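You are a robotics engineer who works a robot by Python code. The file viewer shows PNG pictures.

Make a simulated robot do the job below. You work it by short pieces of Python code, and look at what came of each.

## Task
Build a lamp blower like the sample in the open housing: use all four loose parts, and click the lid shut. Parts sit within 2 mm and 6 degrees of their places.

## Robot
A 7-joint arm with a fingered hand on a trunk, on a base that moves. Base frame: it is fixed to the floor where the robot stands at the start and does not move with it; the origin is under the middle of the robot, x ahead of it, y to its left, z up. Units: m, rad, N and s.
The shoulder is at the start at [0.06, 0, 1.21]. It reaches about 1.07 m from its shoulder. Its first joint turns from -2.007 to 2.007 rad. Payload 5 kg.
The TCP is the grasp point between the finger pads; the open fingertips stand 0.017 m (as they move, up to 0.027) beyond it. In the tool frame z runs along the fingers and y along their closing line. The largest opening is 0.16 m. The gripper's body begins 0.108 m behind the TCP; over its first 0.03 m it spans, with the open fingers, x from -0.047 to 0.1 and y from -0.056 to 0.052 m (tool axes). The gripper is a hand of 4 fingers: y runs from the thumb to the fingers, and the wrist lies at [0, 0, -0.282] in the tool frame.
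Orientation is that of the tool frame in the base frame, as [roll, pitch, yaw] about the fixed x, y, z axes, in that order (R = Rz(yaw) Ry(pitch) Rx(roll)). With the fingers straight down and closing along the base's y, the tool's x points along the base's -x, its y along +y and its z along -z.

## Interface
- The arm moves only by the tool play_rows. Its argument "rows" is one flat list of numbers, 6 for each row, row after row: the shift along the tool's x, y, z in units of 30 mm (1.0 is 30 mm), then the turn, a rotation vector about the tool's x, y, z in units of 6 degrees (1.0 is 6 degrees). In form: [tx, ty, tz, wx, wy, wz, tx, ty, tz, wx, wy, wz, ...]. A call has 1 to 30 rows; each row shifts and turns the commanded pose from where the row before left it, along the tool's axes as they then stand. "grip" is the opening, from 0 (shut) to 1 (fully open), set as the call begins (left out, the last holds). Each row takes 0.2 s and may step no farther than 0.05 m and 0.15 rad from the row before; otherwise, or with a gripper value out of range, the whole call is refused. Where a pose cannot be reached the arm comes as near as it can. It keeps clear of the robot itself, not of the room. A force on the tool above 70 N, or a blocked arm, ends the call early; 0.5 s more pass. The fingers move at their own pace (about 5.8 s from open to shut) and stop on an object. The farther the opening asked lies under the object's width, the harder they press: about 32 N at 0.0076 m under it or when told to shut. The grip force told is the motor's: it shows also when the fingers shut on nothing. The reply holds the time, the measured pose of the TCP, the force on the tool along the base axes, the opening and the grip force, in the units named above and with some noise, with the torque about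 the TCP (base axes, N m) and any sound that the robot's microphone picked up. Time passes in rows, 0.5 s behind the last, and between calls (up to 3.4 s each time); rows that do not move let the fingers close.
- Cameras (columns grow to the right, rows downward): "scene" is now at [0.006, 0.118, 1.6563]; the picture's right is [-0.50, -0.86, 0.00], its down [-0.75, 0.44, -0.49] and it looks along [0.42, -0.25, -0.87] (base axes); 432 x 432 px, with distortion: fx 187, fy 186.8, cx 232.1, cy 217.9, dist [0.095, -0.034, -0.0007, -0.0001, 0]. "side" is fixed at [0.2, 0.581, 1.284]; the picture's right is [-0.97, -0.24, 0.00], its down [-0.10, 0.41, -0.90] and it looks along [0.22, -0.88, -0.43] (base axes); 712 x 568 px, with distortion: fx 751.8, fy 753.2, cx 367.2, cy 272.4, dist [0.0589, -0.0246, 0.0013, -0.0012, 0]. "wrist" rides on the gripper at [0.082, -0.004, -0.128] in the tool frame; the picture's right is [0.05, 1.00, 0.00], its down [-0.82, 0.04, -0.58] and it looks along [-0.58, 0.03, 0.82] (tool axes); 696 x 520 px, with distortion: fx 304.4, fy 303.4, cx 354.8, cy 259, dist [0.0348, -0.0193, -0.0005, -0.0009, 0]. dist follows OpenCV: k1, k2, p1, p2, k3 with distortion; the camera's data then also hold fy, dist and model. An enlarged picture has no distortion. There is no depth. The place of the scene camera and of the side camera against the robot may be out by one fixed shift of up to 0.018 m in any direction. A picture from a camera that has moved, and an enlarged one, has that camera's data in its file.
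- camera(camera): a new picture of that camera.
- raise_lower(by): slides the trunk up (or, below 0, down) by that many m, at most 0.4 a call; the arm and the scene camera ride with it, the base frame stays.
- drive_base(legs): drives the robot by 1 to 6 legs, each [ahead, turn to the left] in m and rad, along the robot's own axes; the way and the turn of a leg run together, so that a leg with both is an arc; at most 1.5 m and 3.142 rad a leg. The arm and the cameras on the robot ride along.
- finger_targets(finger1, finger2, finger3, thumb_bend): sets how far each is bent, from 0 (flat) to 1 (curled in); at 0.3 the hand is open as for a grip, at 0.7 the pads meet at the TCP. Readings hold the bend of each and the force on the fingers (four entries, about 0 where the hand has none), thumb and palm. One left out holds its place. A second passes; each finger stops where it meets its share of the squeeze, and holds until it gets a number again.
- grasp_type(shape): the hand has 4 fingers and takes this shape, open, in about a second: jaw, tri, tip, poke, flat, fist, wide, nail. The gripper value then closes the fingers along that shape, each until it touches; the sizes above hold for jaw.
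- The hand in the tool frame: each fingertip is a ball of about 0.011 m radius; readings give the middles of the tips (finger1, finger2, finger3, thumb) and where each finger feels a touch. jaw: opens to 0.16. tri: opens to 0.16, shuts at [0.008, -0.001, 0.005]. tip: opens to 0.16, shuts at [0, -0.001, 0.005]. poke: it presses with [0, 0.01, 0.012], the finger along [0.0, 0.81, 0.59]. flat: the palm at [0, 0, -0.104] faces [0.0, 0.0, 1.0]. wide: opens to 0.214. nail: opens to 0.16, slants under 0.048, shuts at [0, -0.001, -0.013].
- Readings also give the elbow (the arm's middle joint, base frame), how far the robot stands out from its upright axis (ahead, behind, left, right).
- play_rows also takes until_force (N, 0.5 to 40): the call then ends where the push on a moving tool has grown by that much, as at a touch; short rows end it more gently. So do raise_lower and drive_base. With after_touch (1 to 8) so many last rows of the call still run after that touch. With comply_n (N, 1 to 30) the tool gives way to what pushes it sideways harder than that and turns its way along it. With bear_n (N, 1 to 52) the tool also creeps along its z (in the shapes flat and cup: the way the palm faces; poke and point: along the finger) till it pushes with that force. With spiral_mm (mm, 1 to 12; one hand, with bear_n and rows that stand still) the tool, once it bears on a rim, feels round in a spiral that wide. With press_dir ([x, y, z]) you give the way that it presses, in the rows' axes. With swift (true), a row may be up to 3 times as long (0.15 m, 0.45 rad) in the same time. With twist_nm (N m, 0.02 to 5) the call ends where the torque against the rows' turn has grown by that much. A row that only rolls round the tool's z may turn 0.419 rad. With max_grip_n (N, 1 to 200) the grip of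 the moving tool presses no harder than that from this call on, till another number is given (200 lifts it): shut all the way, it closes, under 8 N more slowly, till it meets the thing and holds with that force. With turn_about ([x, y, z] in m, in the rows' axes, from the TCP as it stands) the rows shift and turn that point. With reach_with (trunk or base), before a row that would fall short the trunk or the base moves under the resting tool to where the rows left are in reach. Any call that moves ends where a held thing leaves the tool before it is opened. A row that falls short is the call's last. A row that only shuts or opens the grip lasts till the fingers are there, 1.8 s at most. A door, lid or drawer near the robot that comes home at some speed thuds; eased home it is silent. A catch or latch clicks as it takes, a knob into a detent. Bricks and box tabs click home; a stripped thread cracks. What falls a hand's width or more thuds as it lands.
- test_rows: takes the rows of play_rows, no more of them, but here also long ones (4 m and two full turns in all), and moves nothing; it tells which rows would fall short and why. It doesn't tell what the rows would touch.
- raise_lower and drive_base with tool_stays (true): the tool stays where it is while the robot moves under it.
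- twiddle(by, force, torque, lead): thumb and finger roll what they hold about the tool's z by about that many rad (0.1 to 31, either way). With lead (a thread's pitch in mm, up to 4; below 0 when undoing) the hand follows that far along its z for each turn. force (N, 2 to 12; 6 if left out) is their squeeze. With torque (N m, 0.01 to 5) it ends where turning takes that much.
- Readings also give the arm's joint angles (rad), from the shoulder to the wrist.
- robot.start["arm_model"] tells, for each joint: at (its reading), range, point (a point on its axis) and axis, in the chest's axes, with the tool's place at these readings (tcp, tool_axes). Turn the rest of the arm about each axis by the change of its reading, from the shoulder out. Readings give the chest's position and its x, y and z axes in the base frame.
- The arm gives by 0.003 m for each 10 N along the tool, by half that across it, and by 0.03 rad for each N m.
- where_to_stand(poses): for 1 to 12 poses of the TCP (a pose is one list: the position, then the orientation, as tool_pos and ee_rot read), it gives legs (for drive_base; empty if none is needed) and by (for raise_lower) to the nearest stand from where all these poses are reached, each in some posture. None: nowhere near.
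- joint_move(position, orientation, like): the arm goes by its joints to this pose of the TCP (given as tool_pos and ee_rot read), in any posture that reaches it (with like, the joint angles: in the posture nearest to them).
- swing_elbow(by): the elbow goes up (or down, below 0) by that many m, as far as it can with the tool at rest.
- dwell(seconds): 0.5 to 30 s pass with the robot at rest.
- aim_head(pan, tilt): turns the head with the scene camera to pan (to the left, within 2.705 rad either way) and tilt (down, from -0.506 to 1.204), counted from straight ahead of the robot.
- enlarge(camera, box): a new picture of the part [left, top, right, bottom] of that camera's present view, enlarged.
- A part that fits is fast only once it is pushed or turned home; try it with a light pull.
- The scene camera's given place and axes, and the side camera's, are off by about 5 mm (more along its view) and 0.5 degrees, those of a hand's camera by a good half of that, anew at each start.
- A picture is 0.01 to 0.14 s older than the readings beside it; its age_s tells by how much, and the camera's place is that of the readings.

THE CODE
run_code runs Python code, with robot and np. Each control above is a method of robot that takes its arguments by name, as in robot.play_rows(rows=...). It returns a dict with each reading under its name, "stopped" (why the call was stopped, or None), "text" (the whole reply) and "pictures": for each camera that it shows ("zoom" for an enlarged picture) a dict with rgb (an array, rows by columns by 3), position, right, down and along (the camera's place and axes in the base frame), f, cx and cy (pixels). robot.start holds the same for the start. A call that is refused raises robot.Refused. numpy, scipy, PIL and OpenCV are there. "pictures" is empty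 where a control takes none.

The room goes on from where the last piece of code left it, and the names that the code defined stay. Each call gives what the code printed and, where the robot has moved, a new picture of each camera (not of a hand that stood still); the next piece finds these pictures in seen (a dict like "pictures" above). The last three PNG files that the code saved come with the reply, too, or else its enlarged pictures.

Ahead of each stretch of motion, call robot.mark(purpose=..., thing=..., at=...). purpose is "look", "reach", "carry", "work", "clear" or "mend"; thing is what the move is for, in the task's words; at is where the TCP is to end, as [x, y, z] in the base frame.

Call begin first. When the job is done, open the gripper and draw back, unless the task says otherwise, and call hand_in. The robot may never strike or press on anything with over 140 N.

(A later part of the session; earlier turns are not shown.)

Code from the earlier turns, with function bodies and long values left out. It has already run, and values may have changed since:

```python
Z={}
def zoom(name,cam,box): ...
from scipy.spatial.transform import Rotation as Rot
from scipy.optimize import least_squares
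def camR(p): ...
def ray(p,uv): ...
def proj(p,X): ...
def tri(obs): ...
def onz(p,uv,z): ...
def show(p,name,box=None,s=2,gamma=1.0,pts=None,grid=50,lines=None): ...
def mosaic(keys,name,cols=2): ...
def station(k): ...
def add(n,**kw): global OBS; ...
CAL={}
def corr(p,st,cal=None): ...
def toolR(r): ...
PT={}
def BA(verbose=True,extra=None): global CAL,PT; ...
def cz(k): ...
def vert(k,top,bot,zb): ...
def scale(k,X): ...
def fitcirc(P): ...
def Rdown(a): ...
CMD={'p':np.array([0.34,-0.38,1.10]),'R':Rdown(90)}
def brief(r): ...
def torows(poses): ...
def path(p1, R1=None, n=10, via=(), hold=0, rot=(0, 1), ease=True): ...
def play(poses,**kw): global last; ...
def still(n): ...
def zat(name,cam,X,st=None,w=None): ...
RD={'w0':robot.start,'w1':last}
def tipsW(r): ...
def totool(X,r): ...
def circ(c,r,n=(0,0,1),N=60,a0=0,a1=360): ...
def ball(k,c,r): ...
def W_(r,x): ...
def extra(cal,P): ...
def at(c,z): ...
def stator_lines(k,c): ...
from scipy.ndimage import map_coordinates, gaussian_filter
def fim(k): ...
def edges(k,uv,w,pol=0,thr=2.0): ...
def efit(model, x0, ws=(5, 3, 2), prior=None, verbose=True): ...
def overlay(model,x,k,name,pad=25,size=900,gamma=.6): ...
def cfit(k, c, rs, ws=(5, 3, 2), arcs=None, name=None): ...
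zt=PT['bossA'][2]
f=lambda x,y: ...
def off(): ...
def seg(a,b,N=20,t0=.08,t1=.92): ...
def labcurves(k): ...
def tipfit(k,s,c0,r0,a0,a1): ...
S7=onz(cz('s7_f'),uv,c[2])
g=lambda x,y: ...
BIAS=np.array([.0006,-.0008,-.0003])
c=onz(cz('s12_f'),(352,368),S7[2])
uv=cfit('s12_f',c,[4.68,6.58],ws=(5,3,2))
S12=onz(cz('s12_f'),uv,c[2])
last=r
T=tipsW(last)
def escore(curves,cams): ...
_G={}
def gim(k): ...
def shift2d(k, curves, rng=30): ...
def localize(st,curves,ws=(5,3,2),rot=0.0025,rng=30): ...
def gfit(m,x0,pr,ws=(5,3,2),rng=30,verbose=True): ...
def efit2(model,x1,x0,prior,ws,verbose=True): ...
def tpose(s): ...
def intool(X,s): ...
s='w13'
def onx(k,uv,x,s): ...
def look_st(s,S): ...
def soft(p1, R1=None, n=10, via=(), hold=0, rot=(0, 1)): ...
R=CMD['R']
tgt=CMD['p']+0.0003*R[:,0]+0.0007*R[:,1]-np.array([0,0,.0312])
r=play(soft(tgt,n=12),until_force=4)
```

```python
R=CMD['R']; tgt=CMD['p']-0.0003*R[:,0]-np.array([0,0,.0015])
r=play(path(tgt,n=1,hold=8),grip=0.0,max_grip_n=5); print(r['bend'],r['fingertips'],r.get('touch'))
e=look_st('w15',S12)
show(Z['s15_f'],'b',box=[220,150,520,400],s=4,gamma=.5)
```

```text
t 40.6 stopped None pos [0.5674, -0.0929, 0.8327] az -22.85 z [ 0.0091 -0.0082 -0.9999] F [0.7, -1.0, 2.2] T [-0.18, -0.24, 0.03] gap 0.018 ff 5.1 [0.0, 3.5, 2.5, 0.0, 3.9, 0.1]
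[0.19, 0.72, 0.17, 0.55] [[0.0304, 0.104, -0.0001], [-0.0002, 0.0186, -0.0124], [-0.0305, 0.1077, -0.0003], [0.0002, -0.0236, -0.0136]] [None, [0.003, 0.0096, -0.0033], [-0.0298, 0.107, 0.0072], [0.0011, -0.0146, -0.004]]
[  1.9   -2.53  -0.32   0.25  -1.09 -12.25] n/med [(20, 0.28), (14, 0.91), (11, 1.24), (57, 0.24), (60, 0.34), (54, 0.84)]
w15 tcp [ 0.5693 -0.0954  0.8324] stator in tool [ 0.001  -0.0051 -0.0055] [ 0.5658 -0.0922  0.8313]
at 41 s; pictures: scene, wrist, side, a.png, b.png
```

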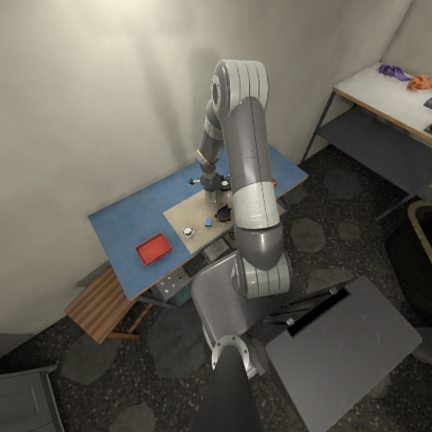

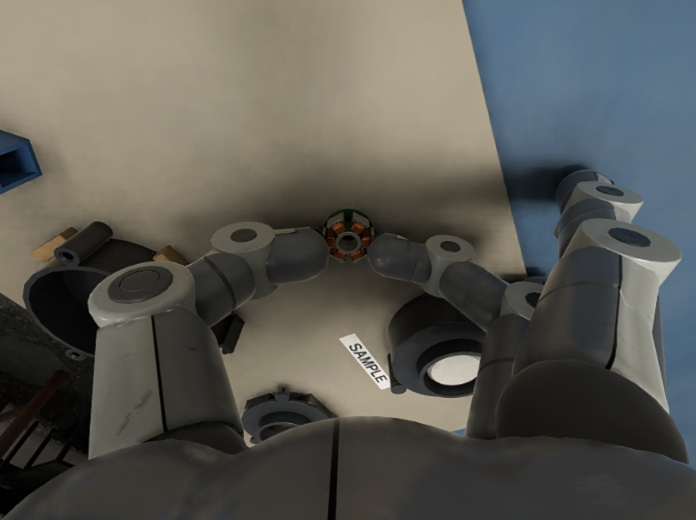

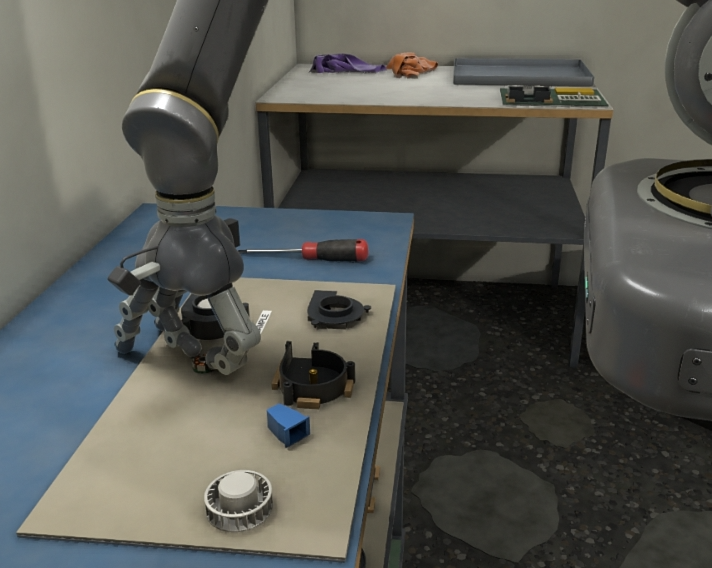

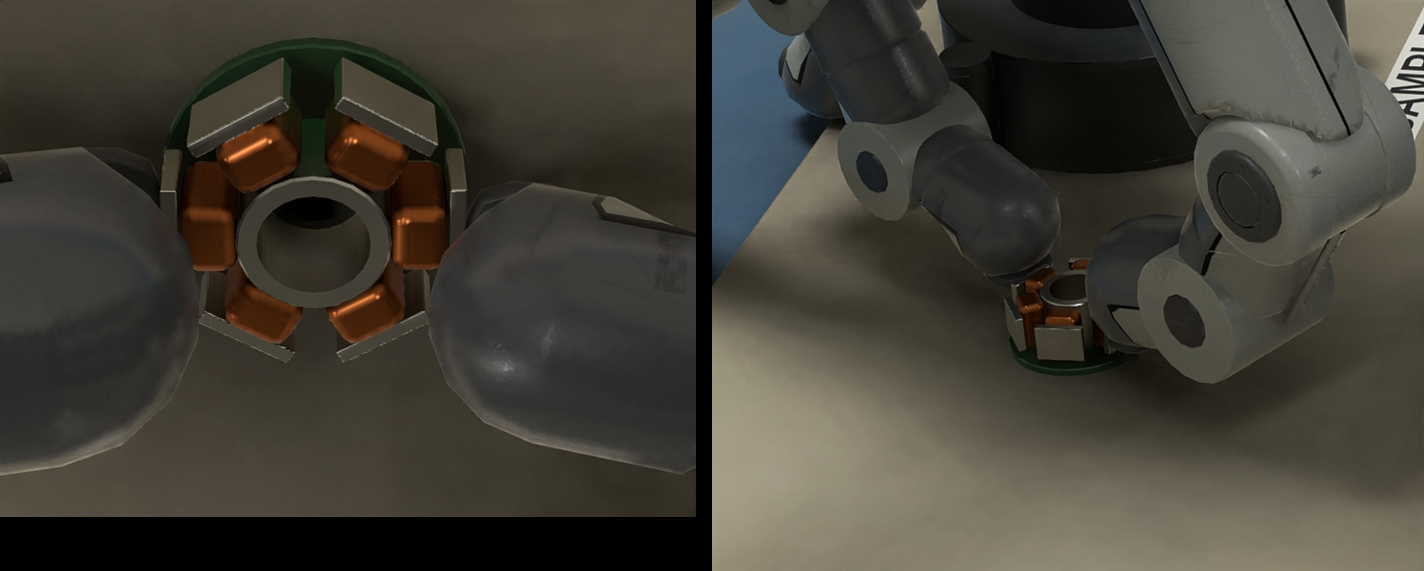

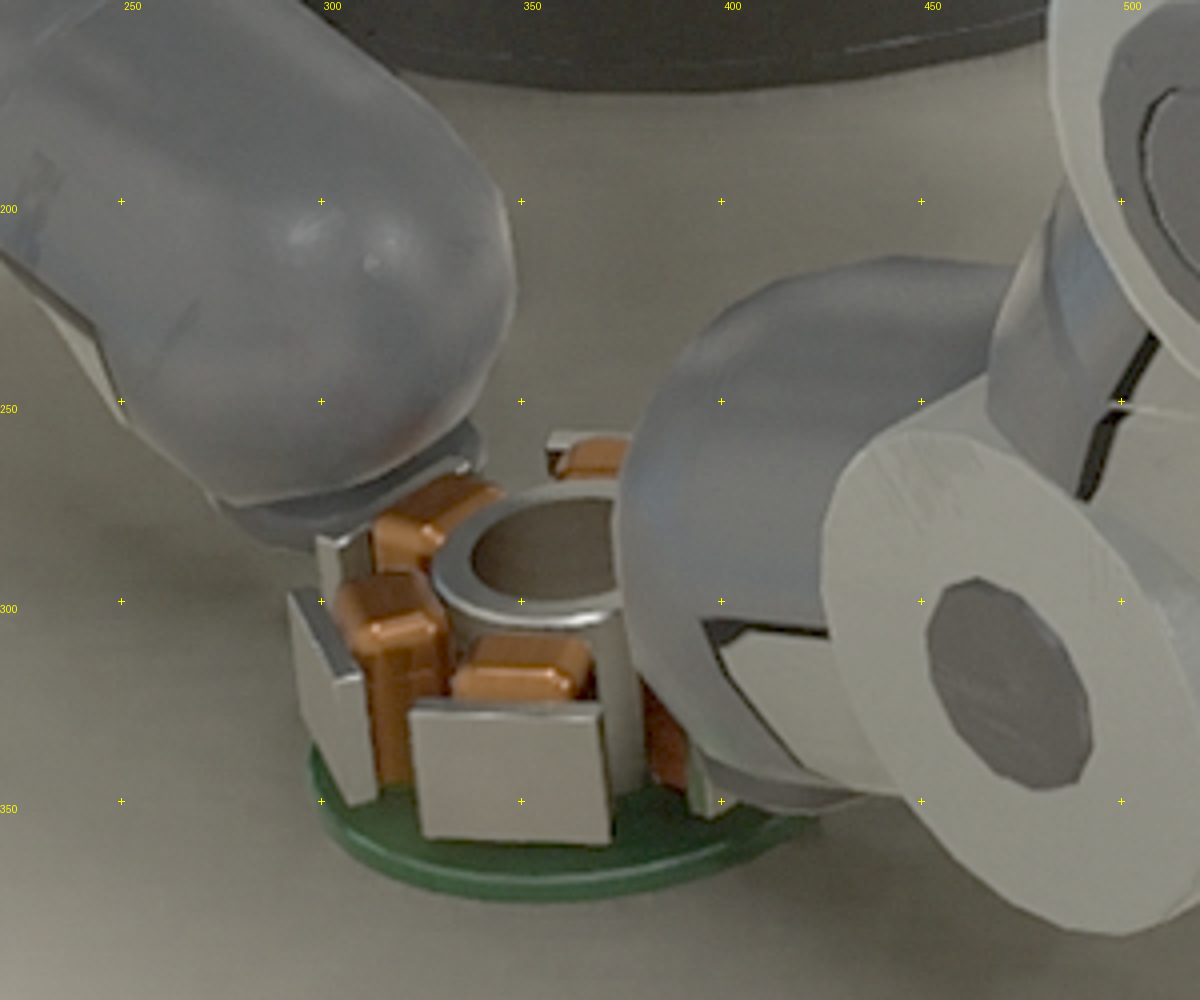

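```python
p0=CMD['p'].copy(); tgt=p0+np.array([0,0,.012])
robot.mark(purpose='carry',thing='stator (loose part)',at=[0.431,-0.086,0.846])
r=play(path(tgt,n=5,hold=1)); print(r['bend'],r['fingertips'],r.get('touch'))
s='w16';RD[s]=last; c=W_(last,[0,-.002,-.005])
zat(s+'_st','wrist',c,s); zat(s+'_lab','wrist',(PT['lab1']+PT['lab3'])/2,s); zat('s16_f','side',c)
mosaic([s+'_st','s16_f'],'a'); show(Z['s16_f'],'b',box=[220,150,520,400],s=4,gamma=.5)
```

```text
t 41.9 stopped None pos [0.5658, -0.0923, 0.8435] az -22.91 z [ 0.0035 -0.0036 -1.    ] F [-0.4, 0.5, -0.2] T [0.02, 0.01, -0.01] gap 0.0173 ff 4.7 [0.1, 3.8, 0.1, 0.0, 3.9, 0.0]
[0.23, 0.72, 0.21, 0.55] [[0.0296, 0.0999, 0.0012], [0.0005, 0.0172, -0.0124], [-0.0305, 0.1018, 0.0008], [0.0002, -0.0236, -0.0136]] [None, [0.0021, 0.0091, -0.0038], None, [0.0019, -0.0153, -0.0031]]
at 42 s; pictures: scene, wrist, side, a.png, b.png
```

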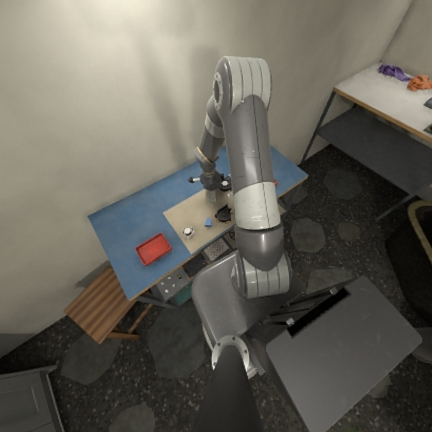

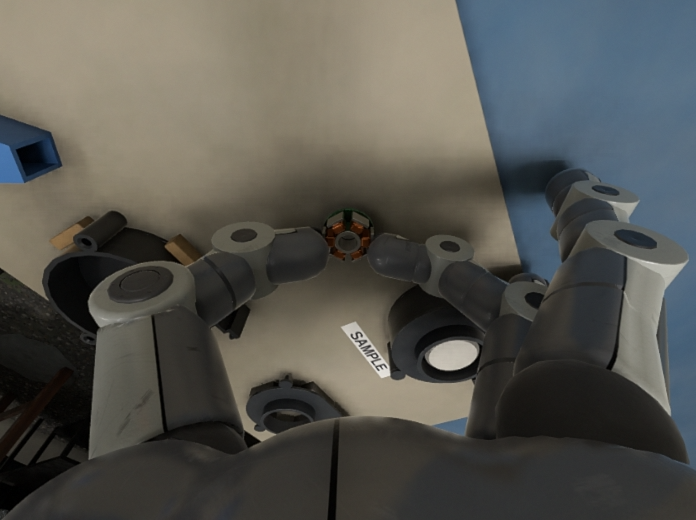

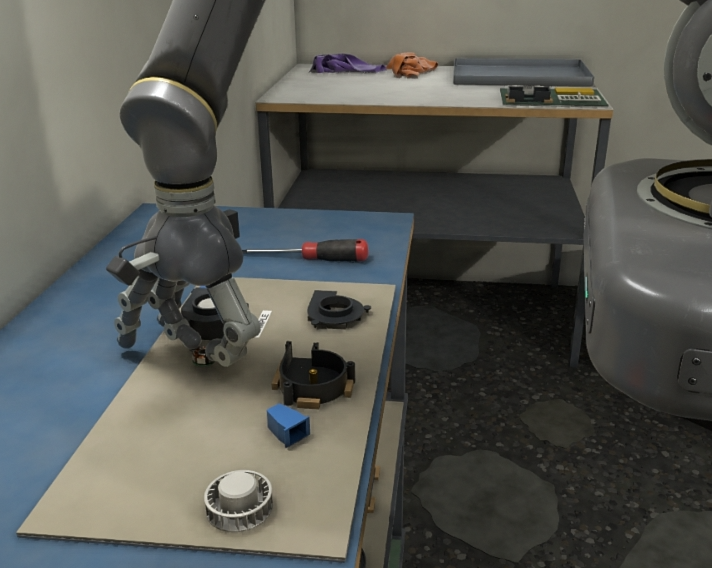

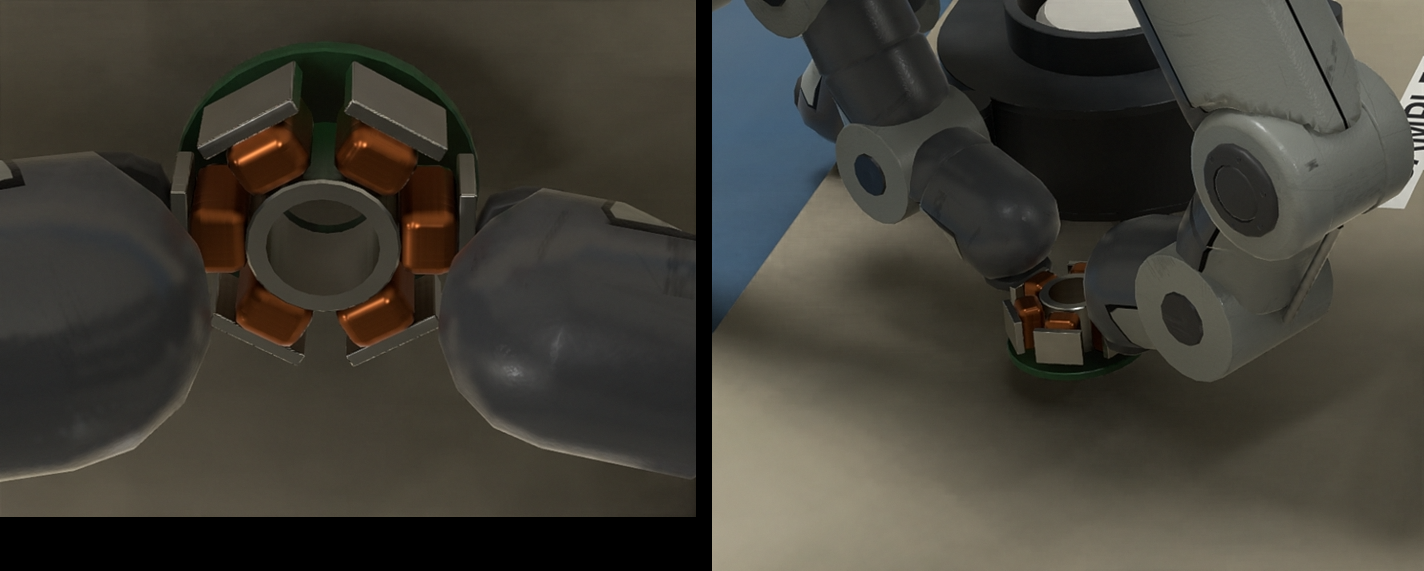

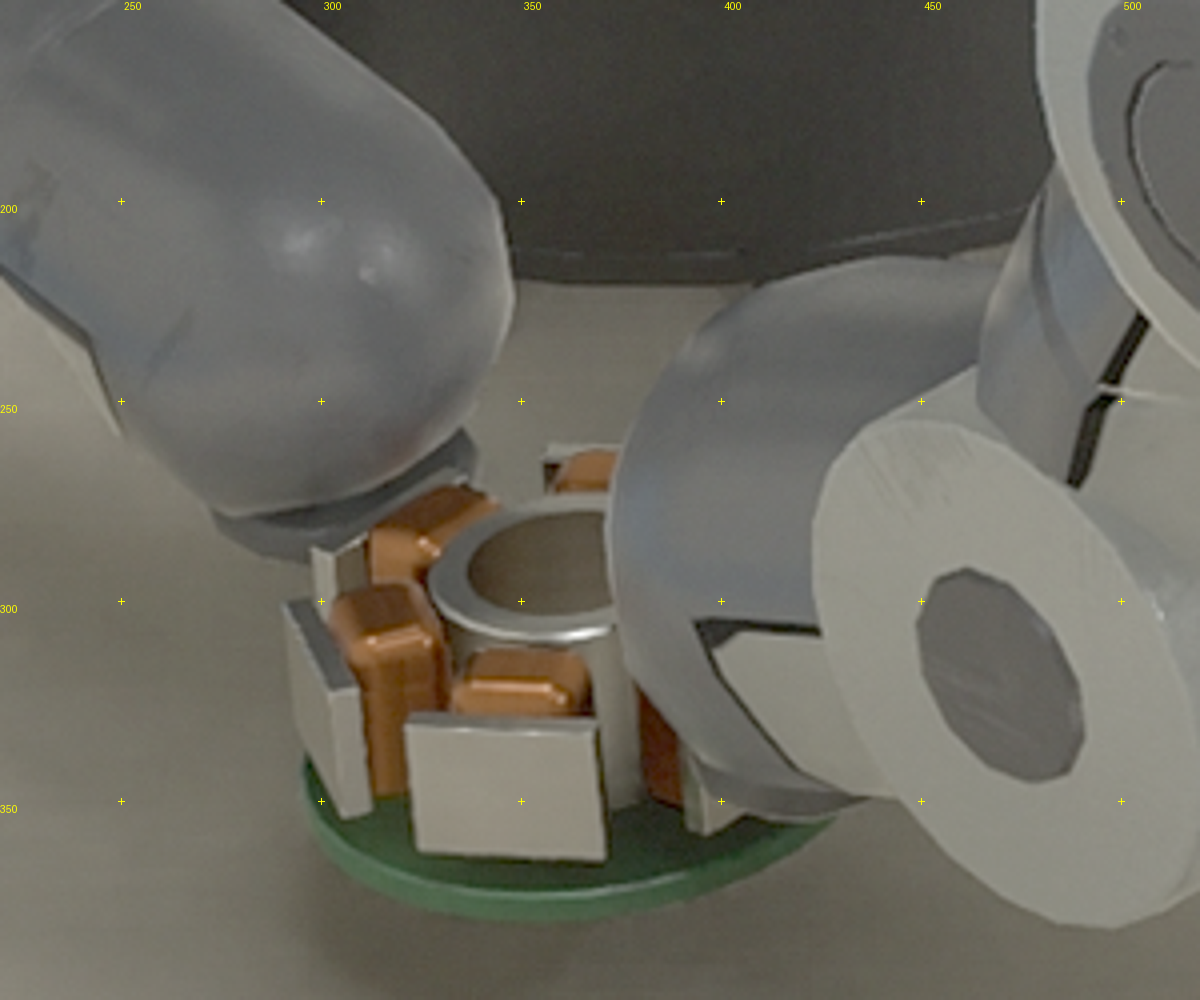

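```python
def xf(x,P):  # x: mm, deg (yaw, tilt x, tilt y)
    R=Rot.from_rotvec(np.radians([x[4],x[5],0])).as_matrix()@Rot.from_euler('z',x[3],degrees=True).as_matrix()
    return np.array(P)@R.T+np.array(x[:3])/1e3
def shoe(a,r,z,hw=3.9):
    a=np.radians(a); n=np.array([np.cos(a),np.sin(a),0]); t=np.array([-n[1],n[0],0]); return seg((n*r-t*hw+[0,0,z])/1e3,(n*r+t*hw+[0,0,z])/1e3,N=14)
# stator frame: origin hub top, x through the gripped flat on the finger side
def st_w(d): return [circ([0,0,0],d[0]/1e3,a0=10,a1=170,N=30),circ([0,0,0],d[1]/1e3),circ([0,0,-.0113],d[2]/1e3,a0=35,a1=145,N=40),
    shoe(60,d[3],d[5]),shoe(120,d[3],d[5]),shoe(-60,d[3],d[4]),shoe(-120,d[3],d[4]),shoe(60,d[6],d[4]),shoe(120,d[6],d[4])]
def st_s(d): return [circ([0,0,0],d[0]/1e3,a0=-40,a1=130,N=30),circ([0,0,-.0113],d[2]/1e3,a0=50,a1=150,N=30),shoe(120,d[3],d[5]),shoe(120,d[6],d[4])]
def mdim(y):
    x=list(S12*1e3)+[y[0],0,0]; d=y[1:]
    return [(k,xf(x,P)) for k in['w13_st','w14_st'] for P in st_w(d)]+[(k,xf(x,P)) for k in['s13_f','s14_f'] for P in st_s(d)]
y=efit(mdim,[-21.5,4.68,6.45,13.0,12.55,-1,-8,11.3],ws=(5,4,3,2)); SD=y[1:]; overlay(mdim,y,'w14_st','a',size=600)
def fit_st(s,x0,side=True,pr=(3,3,3,5,3,3)):
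    m=lambda x:[(s+'_st',xf(x,P)) for P in st_w(SD)]+([('s'+s[1:]+'_f',xf(x,P)) for P in st_s(SD)] if side else [])
    x=gfit(m,x0,pr,ws=(6,4,2.5,2),rng=40); t,R=tpose(s)
    print(s,'top in tool',intool(x[:3]/1e3,s)*1e3,'bottom',intool(xf(x,[0,0,-.0113]),s)*1e3); return m,x
for s in ['w15','w16']:
    CAL[s]=np.zeros(6); m,x=fit_st(s,list(W_(RD[s],[0,-.003,-.005])*1e3)+[-20,0,0],side=False)
overlay(m,x,'w16_st','b',size=600)
RD['w16b']=RD['w16']; zat('w16b_st','wrist',W_(last,[0,-.002,-.005]),'w16b'); m,x=fit_st('w16b',x,side=False)
```

```text
[-22.49   4.64   6.45  13.2   12.56  -1.16  -8.09  11.26] n/med [(28, 0.2), (60, 0.33), (39, 0.16), (14, 0.04), (14, 0.03), (14, 0.21), (14, 0.18), (14, 0.27), (14, 0.35), (29, 0.3), (53, 0.36), (37, 0.17), (14, 0.1), (14, 0.06), (14, 0.33), (14, 0.28), (14, 0.26), (14, 0.51), (30, 0.18), (28, 0.39), (14, 0.57), (14, 0.76), (30, 0.59), (28, 0.22), (14, 0.08), (14, 0.13)]
[562.88 -90.24 837.41 -19.96  -0.2   -0.07] n/med [(30, 0.47), (57, 0.3), (38, 0.2), (14, 0.14), (14, 0.11), (14, 0.15), (14, 0.12), (14, 0.33), (14, 0.47)]
w15 top in tool [ 0.6766 -5.1451 -4.7773] bottom [ 0.6902 -5.2473  6.5222]
[561.97 -90.31 847.49 -19.91  -0.47  -1.06] n/med [(28, 0.36), (55, 0.42), (38, 0.19), (14, 0.14), (14, 0.18), (14, 0.07), (14, 0.13), (14, 0.21), (14, 0.58)]
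w16 top in tool [ 0.3351 -4.2813 -4.0062] bottom [ 0.3543 -4.1055  7.2924]
[561.97 -90.32 847.48 -19.9   -0.49  -1.08] n/med [(27, 0.38), (56, 0.41), (37, 0.2), (14, 0.14), (14, 0.15), (14, 0.06), (14, 0.16), (14, 0.26), (14, 0.61)]
w16b top in tool [ 0.3294 -4.2817 -3.9962] bottom [ 0.3468 -4.0994  7.3023]
at 42 s; pictures: a.png, b.png
```

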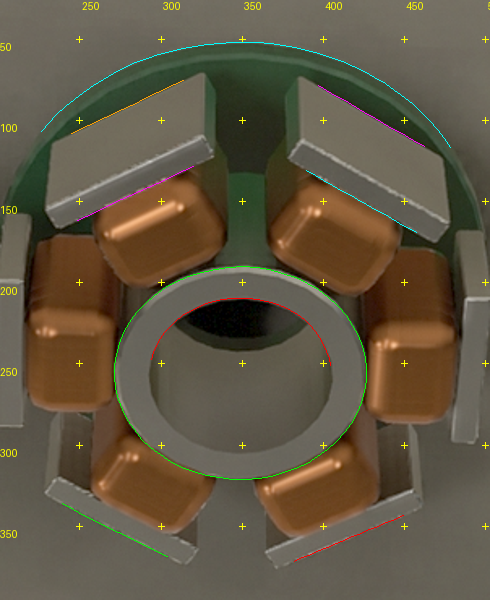

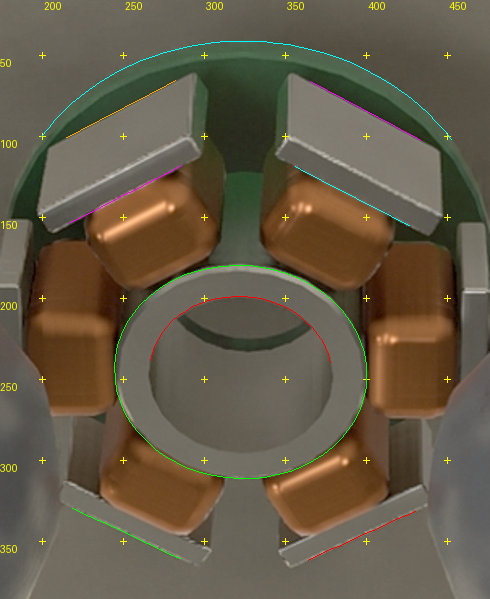

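```python
R=CMD['R']; p0=CMD['p'].copy()
tgt=PT['tube']+[0,0,.004]-R@np.array([.00035,-.0041,.0073])-np.array([.0001,-.0004,.0003])
robot.mark(purpose='carry',thing='stator (loose part)',at=at(tgt,0.846).tolist())
r=play(soft(tgt,n=18,via=[at(p0,0.915),at(tgt,0.905)])); print(r['bend'],r['fingertips'],r.get('touch'))
def shots_h(s,c):
    RD[s]=last
    zat(s+'_st','wrist',c,s); zat('s'+s[1:]+'_f','side',c)
    zat(s+'_bB','wrist',PT['bossB'],s); zat(s+'_bA','wrist',PT['bossA'],s); zat(s+'_l','wrist',(PT['earA']+PT['earB'])/2,s)
shots_h('w17',W_(last,[0,-.004,-.002]))
mosaic(['w17_st','s17_f','w17_bB','w17_bA'],'a')
```

```text
t 45.8 stopped None pos [0.435, -0.0881, 0.8548] az -22.85 z [-0.0002  0.0012 -1.    ] F [0.0, -0.4, 0.0] T [-0.02, -0.02, 0.0] gap 0.0173 ff 5.0 [0.1, 3.9, 0.0, 0.1, 3.8, 0.1]
[0.23, 0.72, 0.21, 0.55] [[0.0296, 0.0999, 0.0012], [0.0005, 0.0172, -0.0124], [-0.0305, 0.1018, 0.0008], [0.0002, -0.0236, -0.0136]] [None, [0.0013, 0.0109, -0.0021], None, [0.0006, -0.0152, -0.0037]]
at 46 s; pictures: scene, wrist, side, a.png
```

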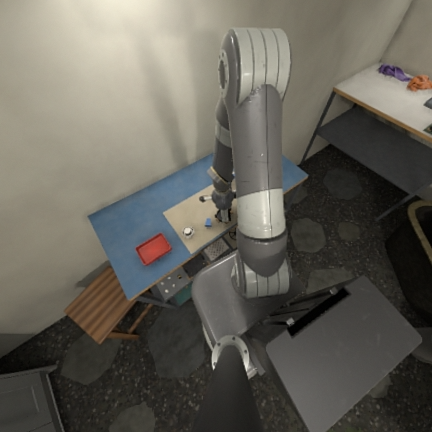

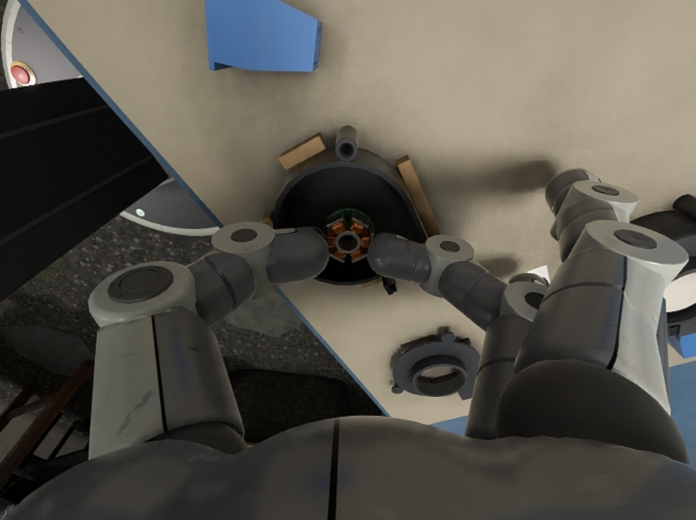

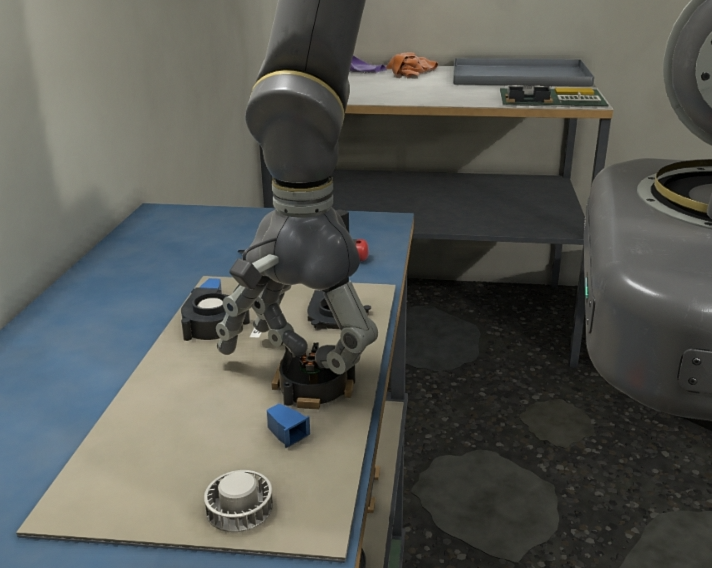

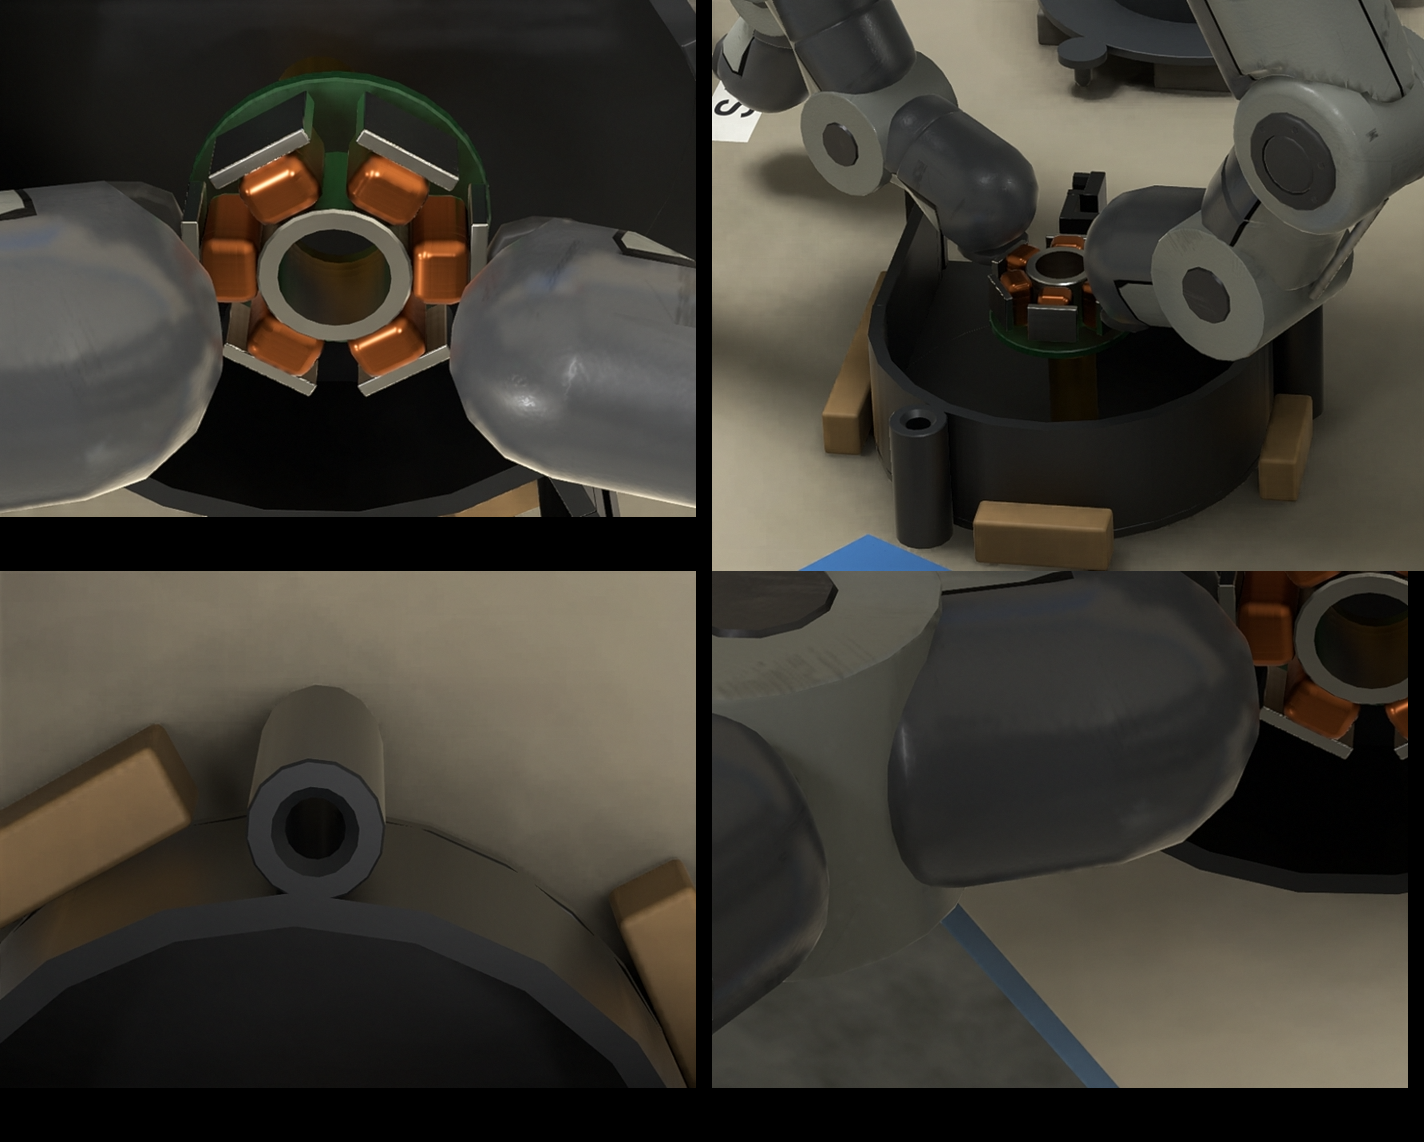

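```python
s='w17'
zat(s+'_d','wrist',(PT['dn1']+PT['df1'])/2+[0.008,0,0],s)
def bosscur(k,n): return [(k,circ(PT[n],.0032)),(k,circ(PT[n],.00495))]
def lidcur(k): return [(k,circ(PT['earA'],.00517,a0=70,a1=330)),(k,circ(PT['earB'],.00517,a0=-50,a1=190))]
def ductcur(k): return [(k,seg(PT['dn1'],PT['dn2']))]
def loc_h(s):
    C=bosscur(s+'_bB','bossB')+lidcur(s+'_l')+ductcur(s+'_d')+[(s+'_st',circ(at(PT['tube'],zt),.0366,a0=215,a1=275))]
    localize(s,C); print('tcp',tpose(s)[0],'cmd',CMD['p']); return C
C=loc_h(s)
t,R=tpose(s); m,x=fit_st(s,list((t+R@[.0003,-.0043,-.004])*1e3)+[-20,0,0],side=False)
m,x=fit_st(s,x,side=True)
print('bottom - tube',(xf(x,[0,0,-.0113])-PT['tube'])*1e3)
for k,n in [(s+'_st','a'),('s17_f','b')]:
    show(Z[k],n,s=1.6,gamma=.45,lines=[proj(cz(k),c[1]) for c in m(x)+C if c[0]==k]+[proj(cz(k),circ(at(PT['tube'],z),.0043)) for z in(.844,.8285)])
show(Z[s+'_l'],'c',s=1.2,gamma=.5,lines=[proj(cz(s+'_l'),c[1]) for c in C if c[0]==s+'_l'])
```

```text
[ 1.89 -1.55  0.43  0.14  0.21  4.3 ] n/med [(12, 0.79), (12, 0.75), (32, 0.79), (58, 0.27), (19, 0.43), (4, 1.5)]
tcp [ 0.4369 -0.0896  0.8552] cmd [ 0.4343 -0.0877  0.855 ]
[432.07 -88.28 859.71 -19.57  -0.47  -0.87] n/med [(30, 0.39), (58, 0.39), (36, 0.19), (11, 0.36), (14, 0.38), (14, 0.08), (14, 0.12), (14, 0.18), (14, 0.41)]
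w17 top in tool [-0.5812 -4.9806 -4.4746] bottom [-0.6133 -4.777   6.8236]
[432.03 -88.38 859.51 -19.61  -0.63  -0.89] n/med [(30, 0.49), (59, 0.29), (36, 0.49), (12, 0.23), (14, 0.16), (14, 0.17), (14, 0.33), (14, 0.25), (14, 0.43), (11, 0.79), (25, 0.78), (14, 0.21), (10, 0.16)]
w17 top in tool [-0.6908 -4.9782 -4.2716] bottom [-0.7502 -4.7586  7.0261]
bottom - tube [ 1.4531 -2.3441  4.2183]
at 46 s; pictures: a.png, b.png, c.png
```

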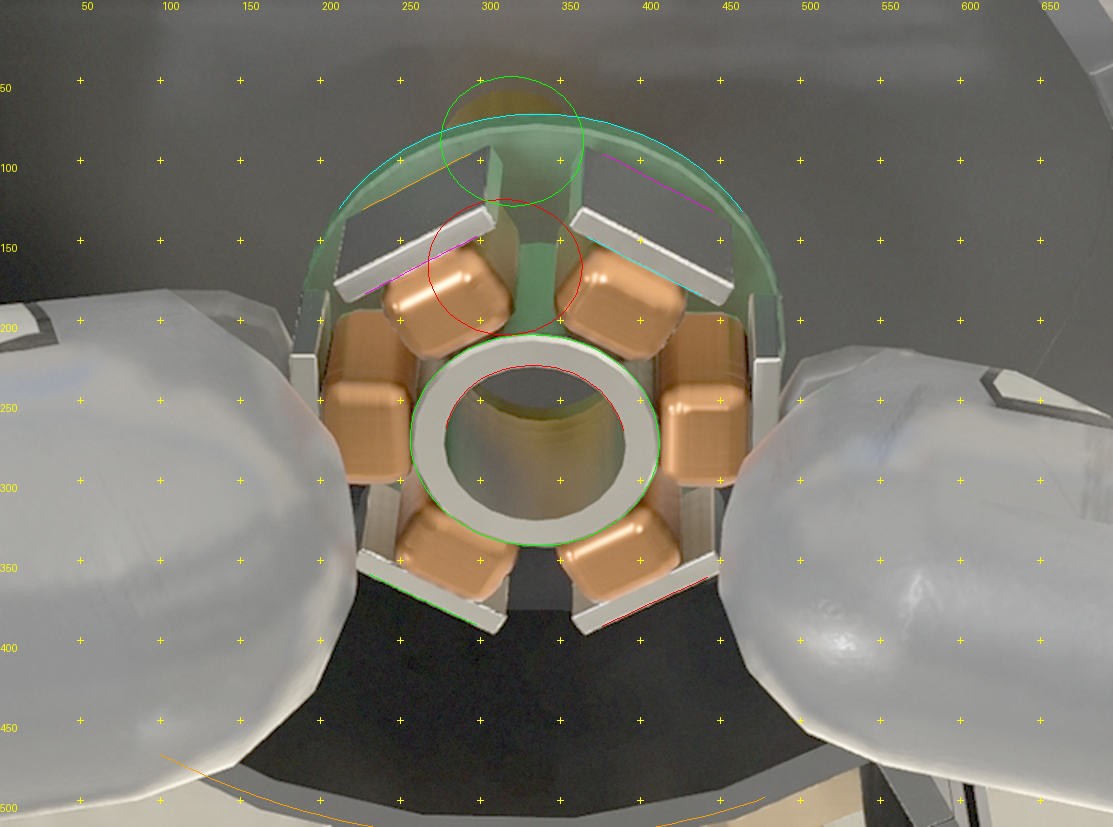

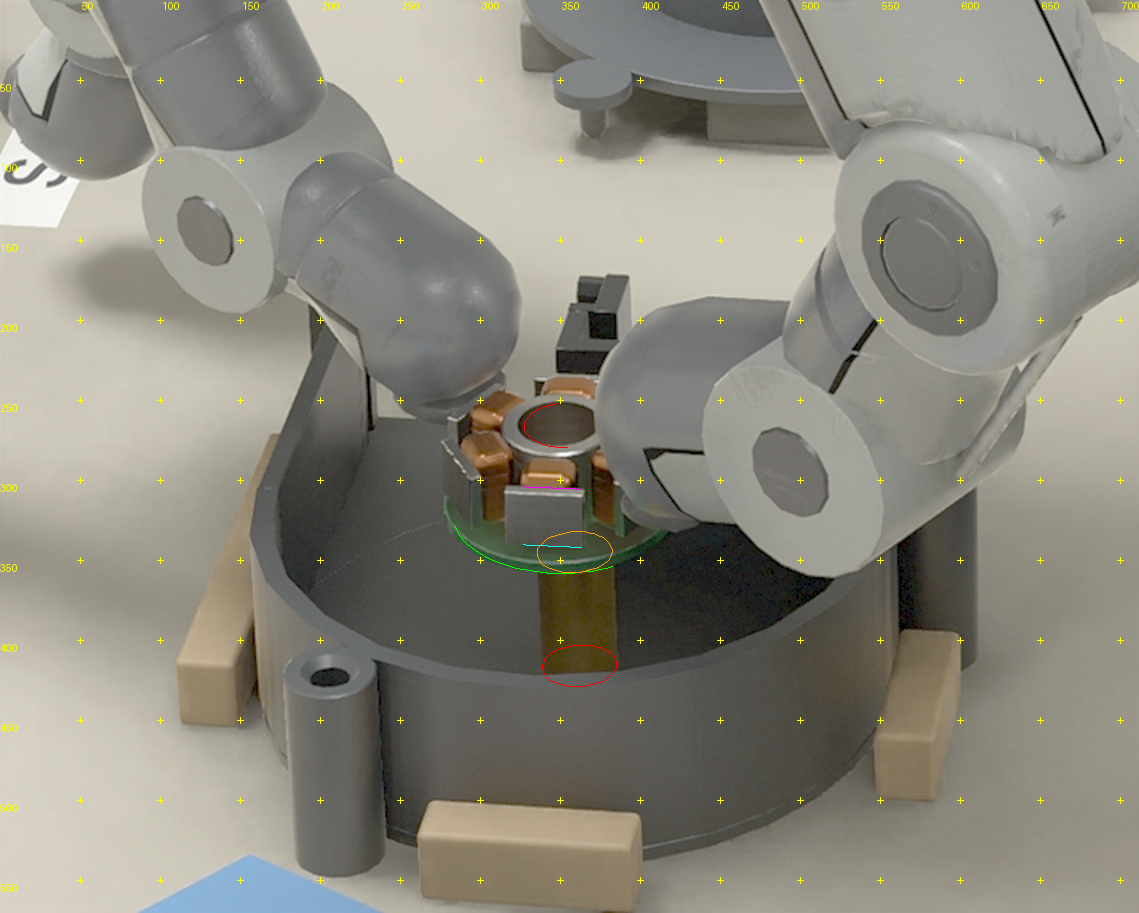

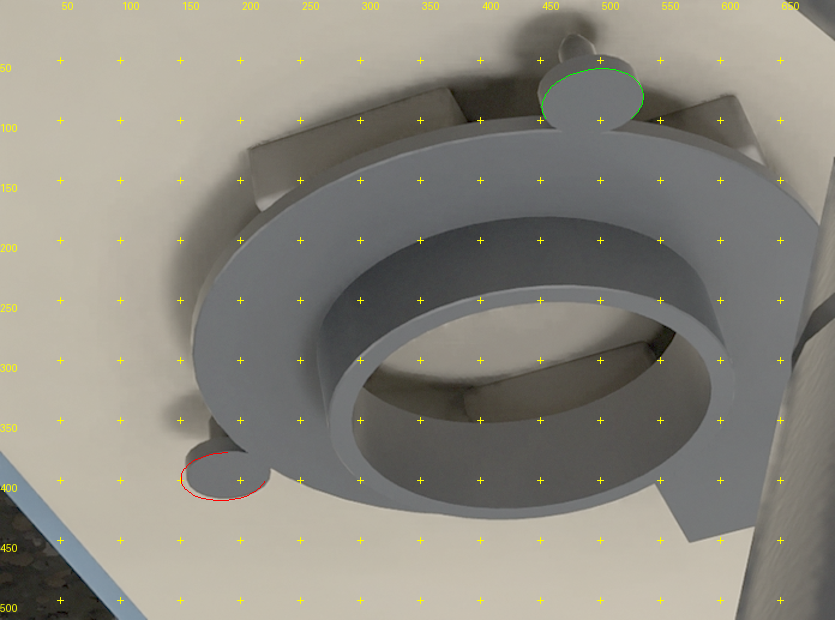

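```python
s='w17'
def cfind(k,c,rs,arcs=None,rng=35,name=None):
    arcs=arcs or [(0,360)]*len(rs)
    sh=shift2d(k,[(k,circ(c,r/1e3,a0=a[0],a1=a[1])) for r,a in zip(rs,arcs)],rng)
    return cfit(k,onz(cz(k),proj(cz(k),c)[0]+sh,c[2]),rs,ws=(4,3,2),arcs=arcs,name=name)
add('bossB',w17_bB=cfind('w17_bB',PT['bossB'],[3.2,4.95],name='a'))
add('earA',w17_l=cfind('w17_l',PT['earA'],[5.17],rng=10)); add('earB',w17_l=cfind('w17_l',PT['earB'],[5.17],rng=10))
add('lc2',w17_l=(574.5,452))
CAL['w12']=np.zeros(6)
add('bossB',w12_h=cfind('w12_h',PT['bossB'],[3.2,4.95])); add('tube',w12_h=cfind('w12_h',PT['tube'],[4.2,3.2],name='b'))
add('searA',w12_lab=cfind('w12_lab',PT['searA'],[5.16]))
add('lab2',w12_lab=(412.5,408));add('lab3',w12_lab=(185,101));add('lab4',w12_lab=(269,69.5))
show(Z['w17_d'],'c',s=1.6,gamma=.7,pts=proj(cz('w17_d'),[PT[n] for n in['dn1','dn2','df1']]))
```

```text
[446.02 -48.99   3.2    4.89] n/med [(60, 0.18), (52, 0.31)]
[ 413.52 -259.64    5.13] n/med [(51, 0.09)]
[ 466.98 -205.94    5.14] n/med [(51, 0.1)]
[447.74 -47.11   3.19   4.9 ] n/med [(55, 0.14), (39, 0.32)]
[431.64 -85.05   4.15   3.11] n/med [(49, 0.12), (58, 0.08)]
[ 557.89 -198.95    5.13] n/med [(51, 0.09)]
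at 46 s; pictures: a.png, b.png, c.png
```

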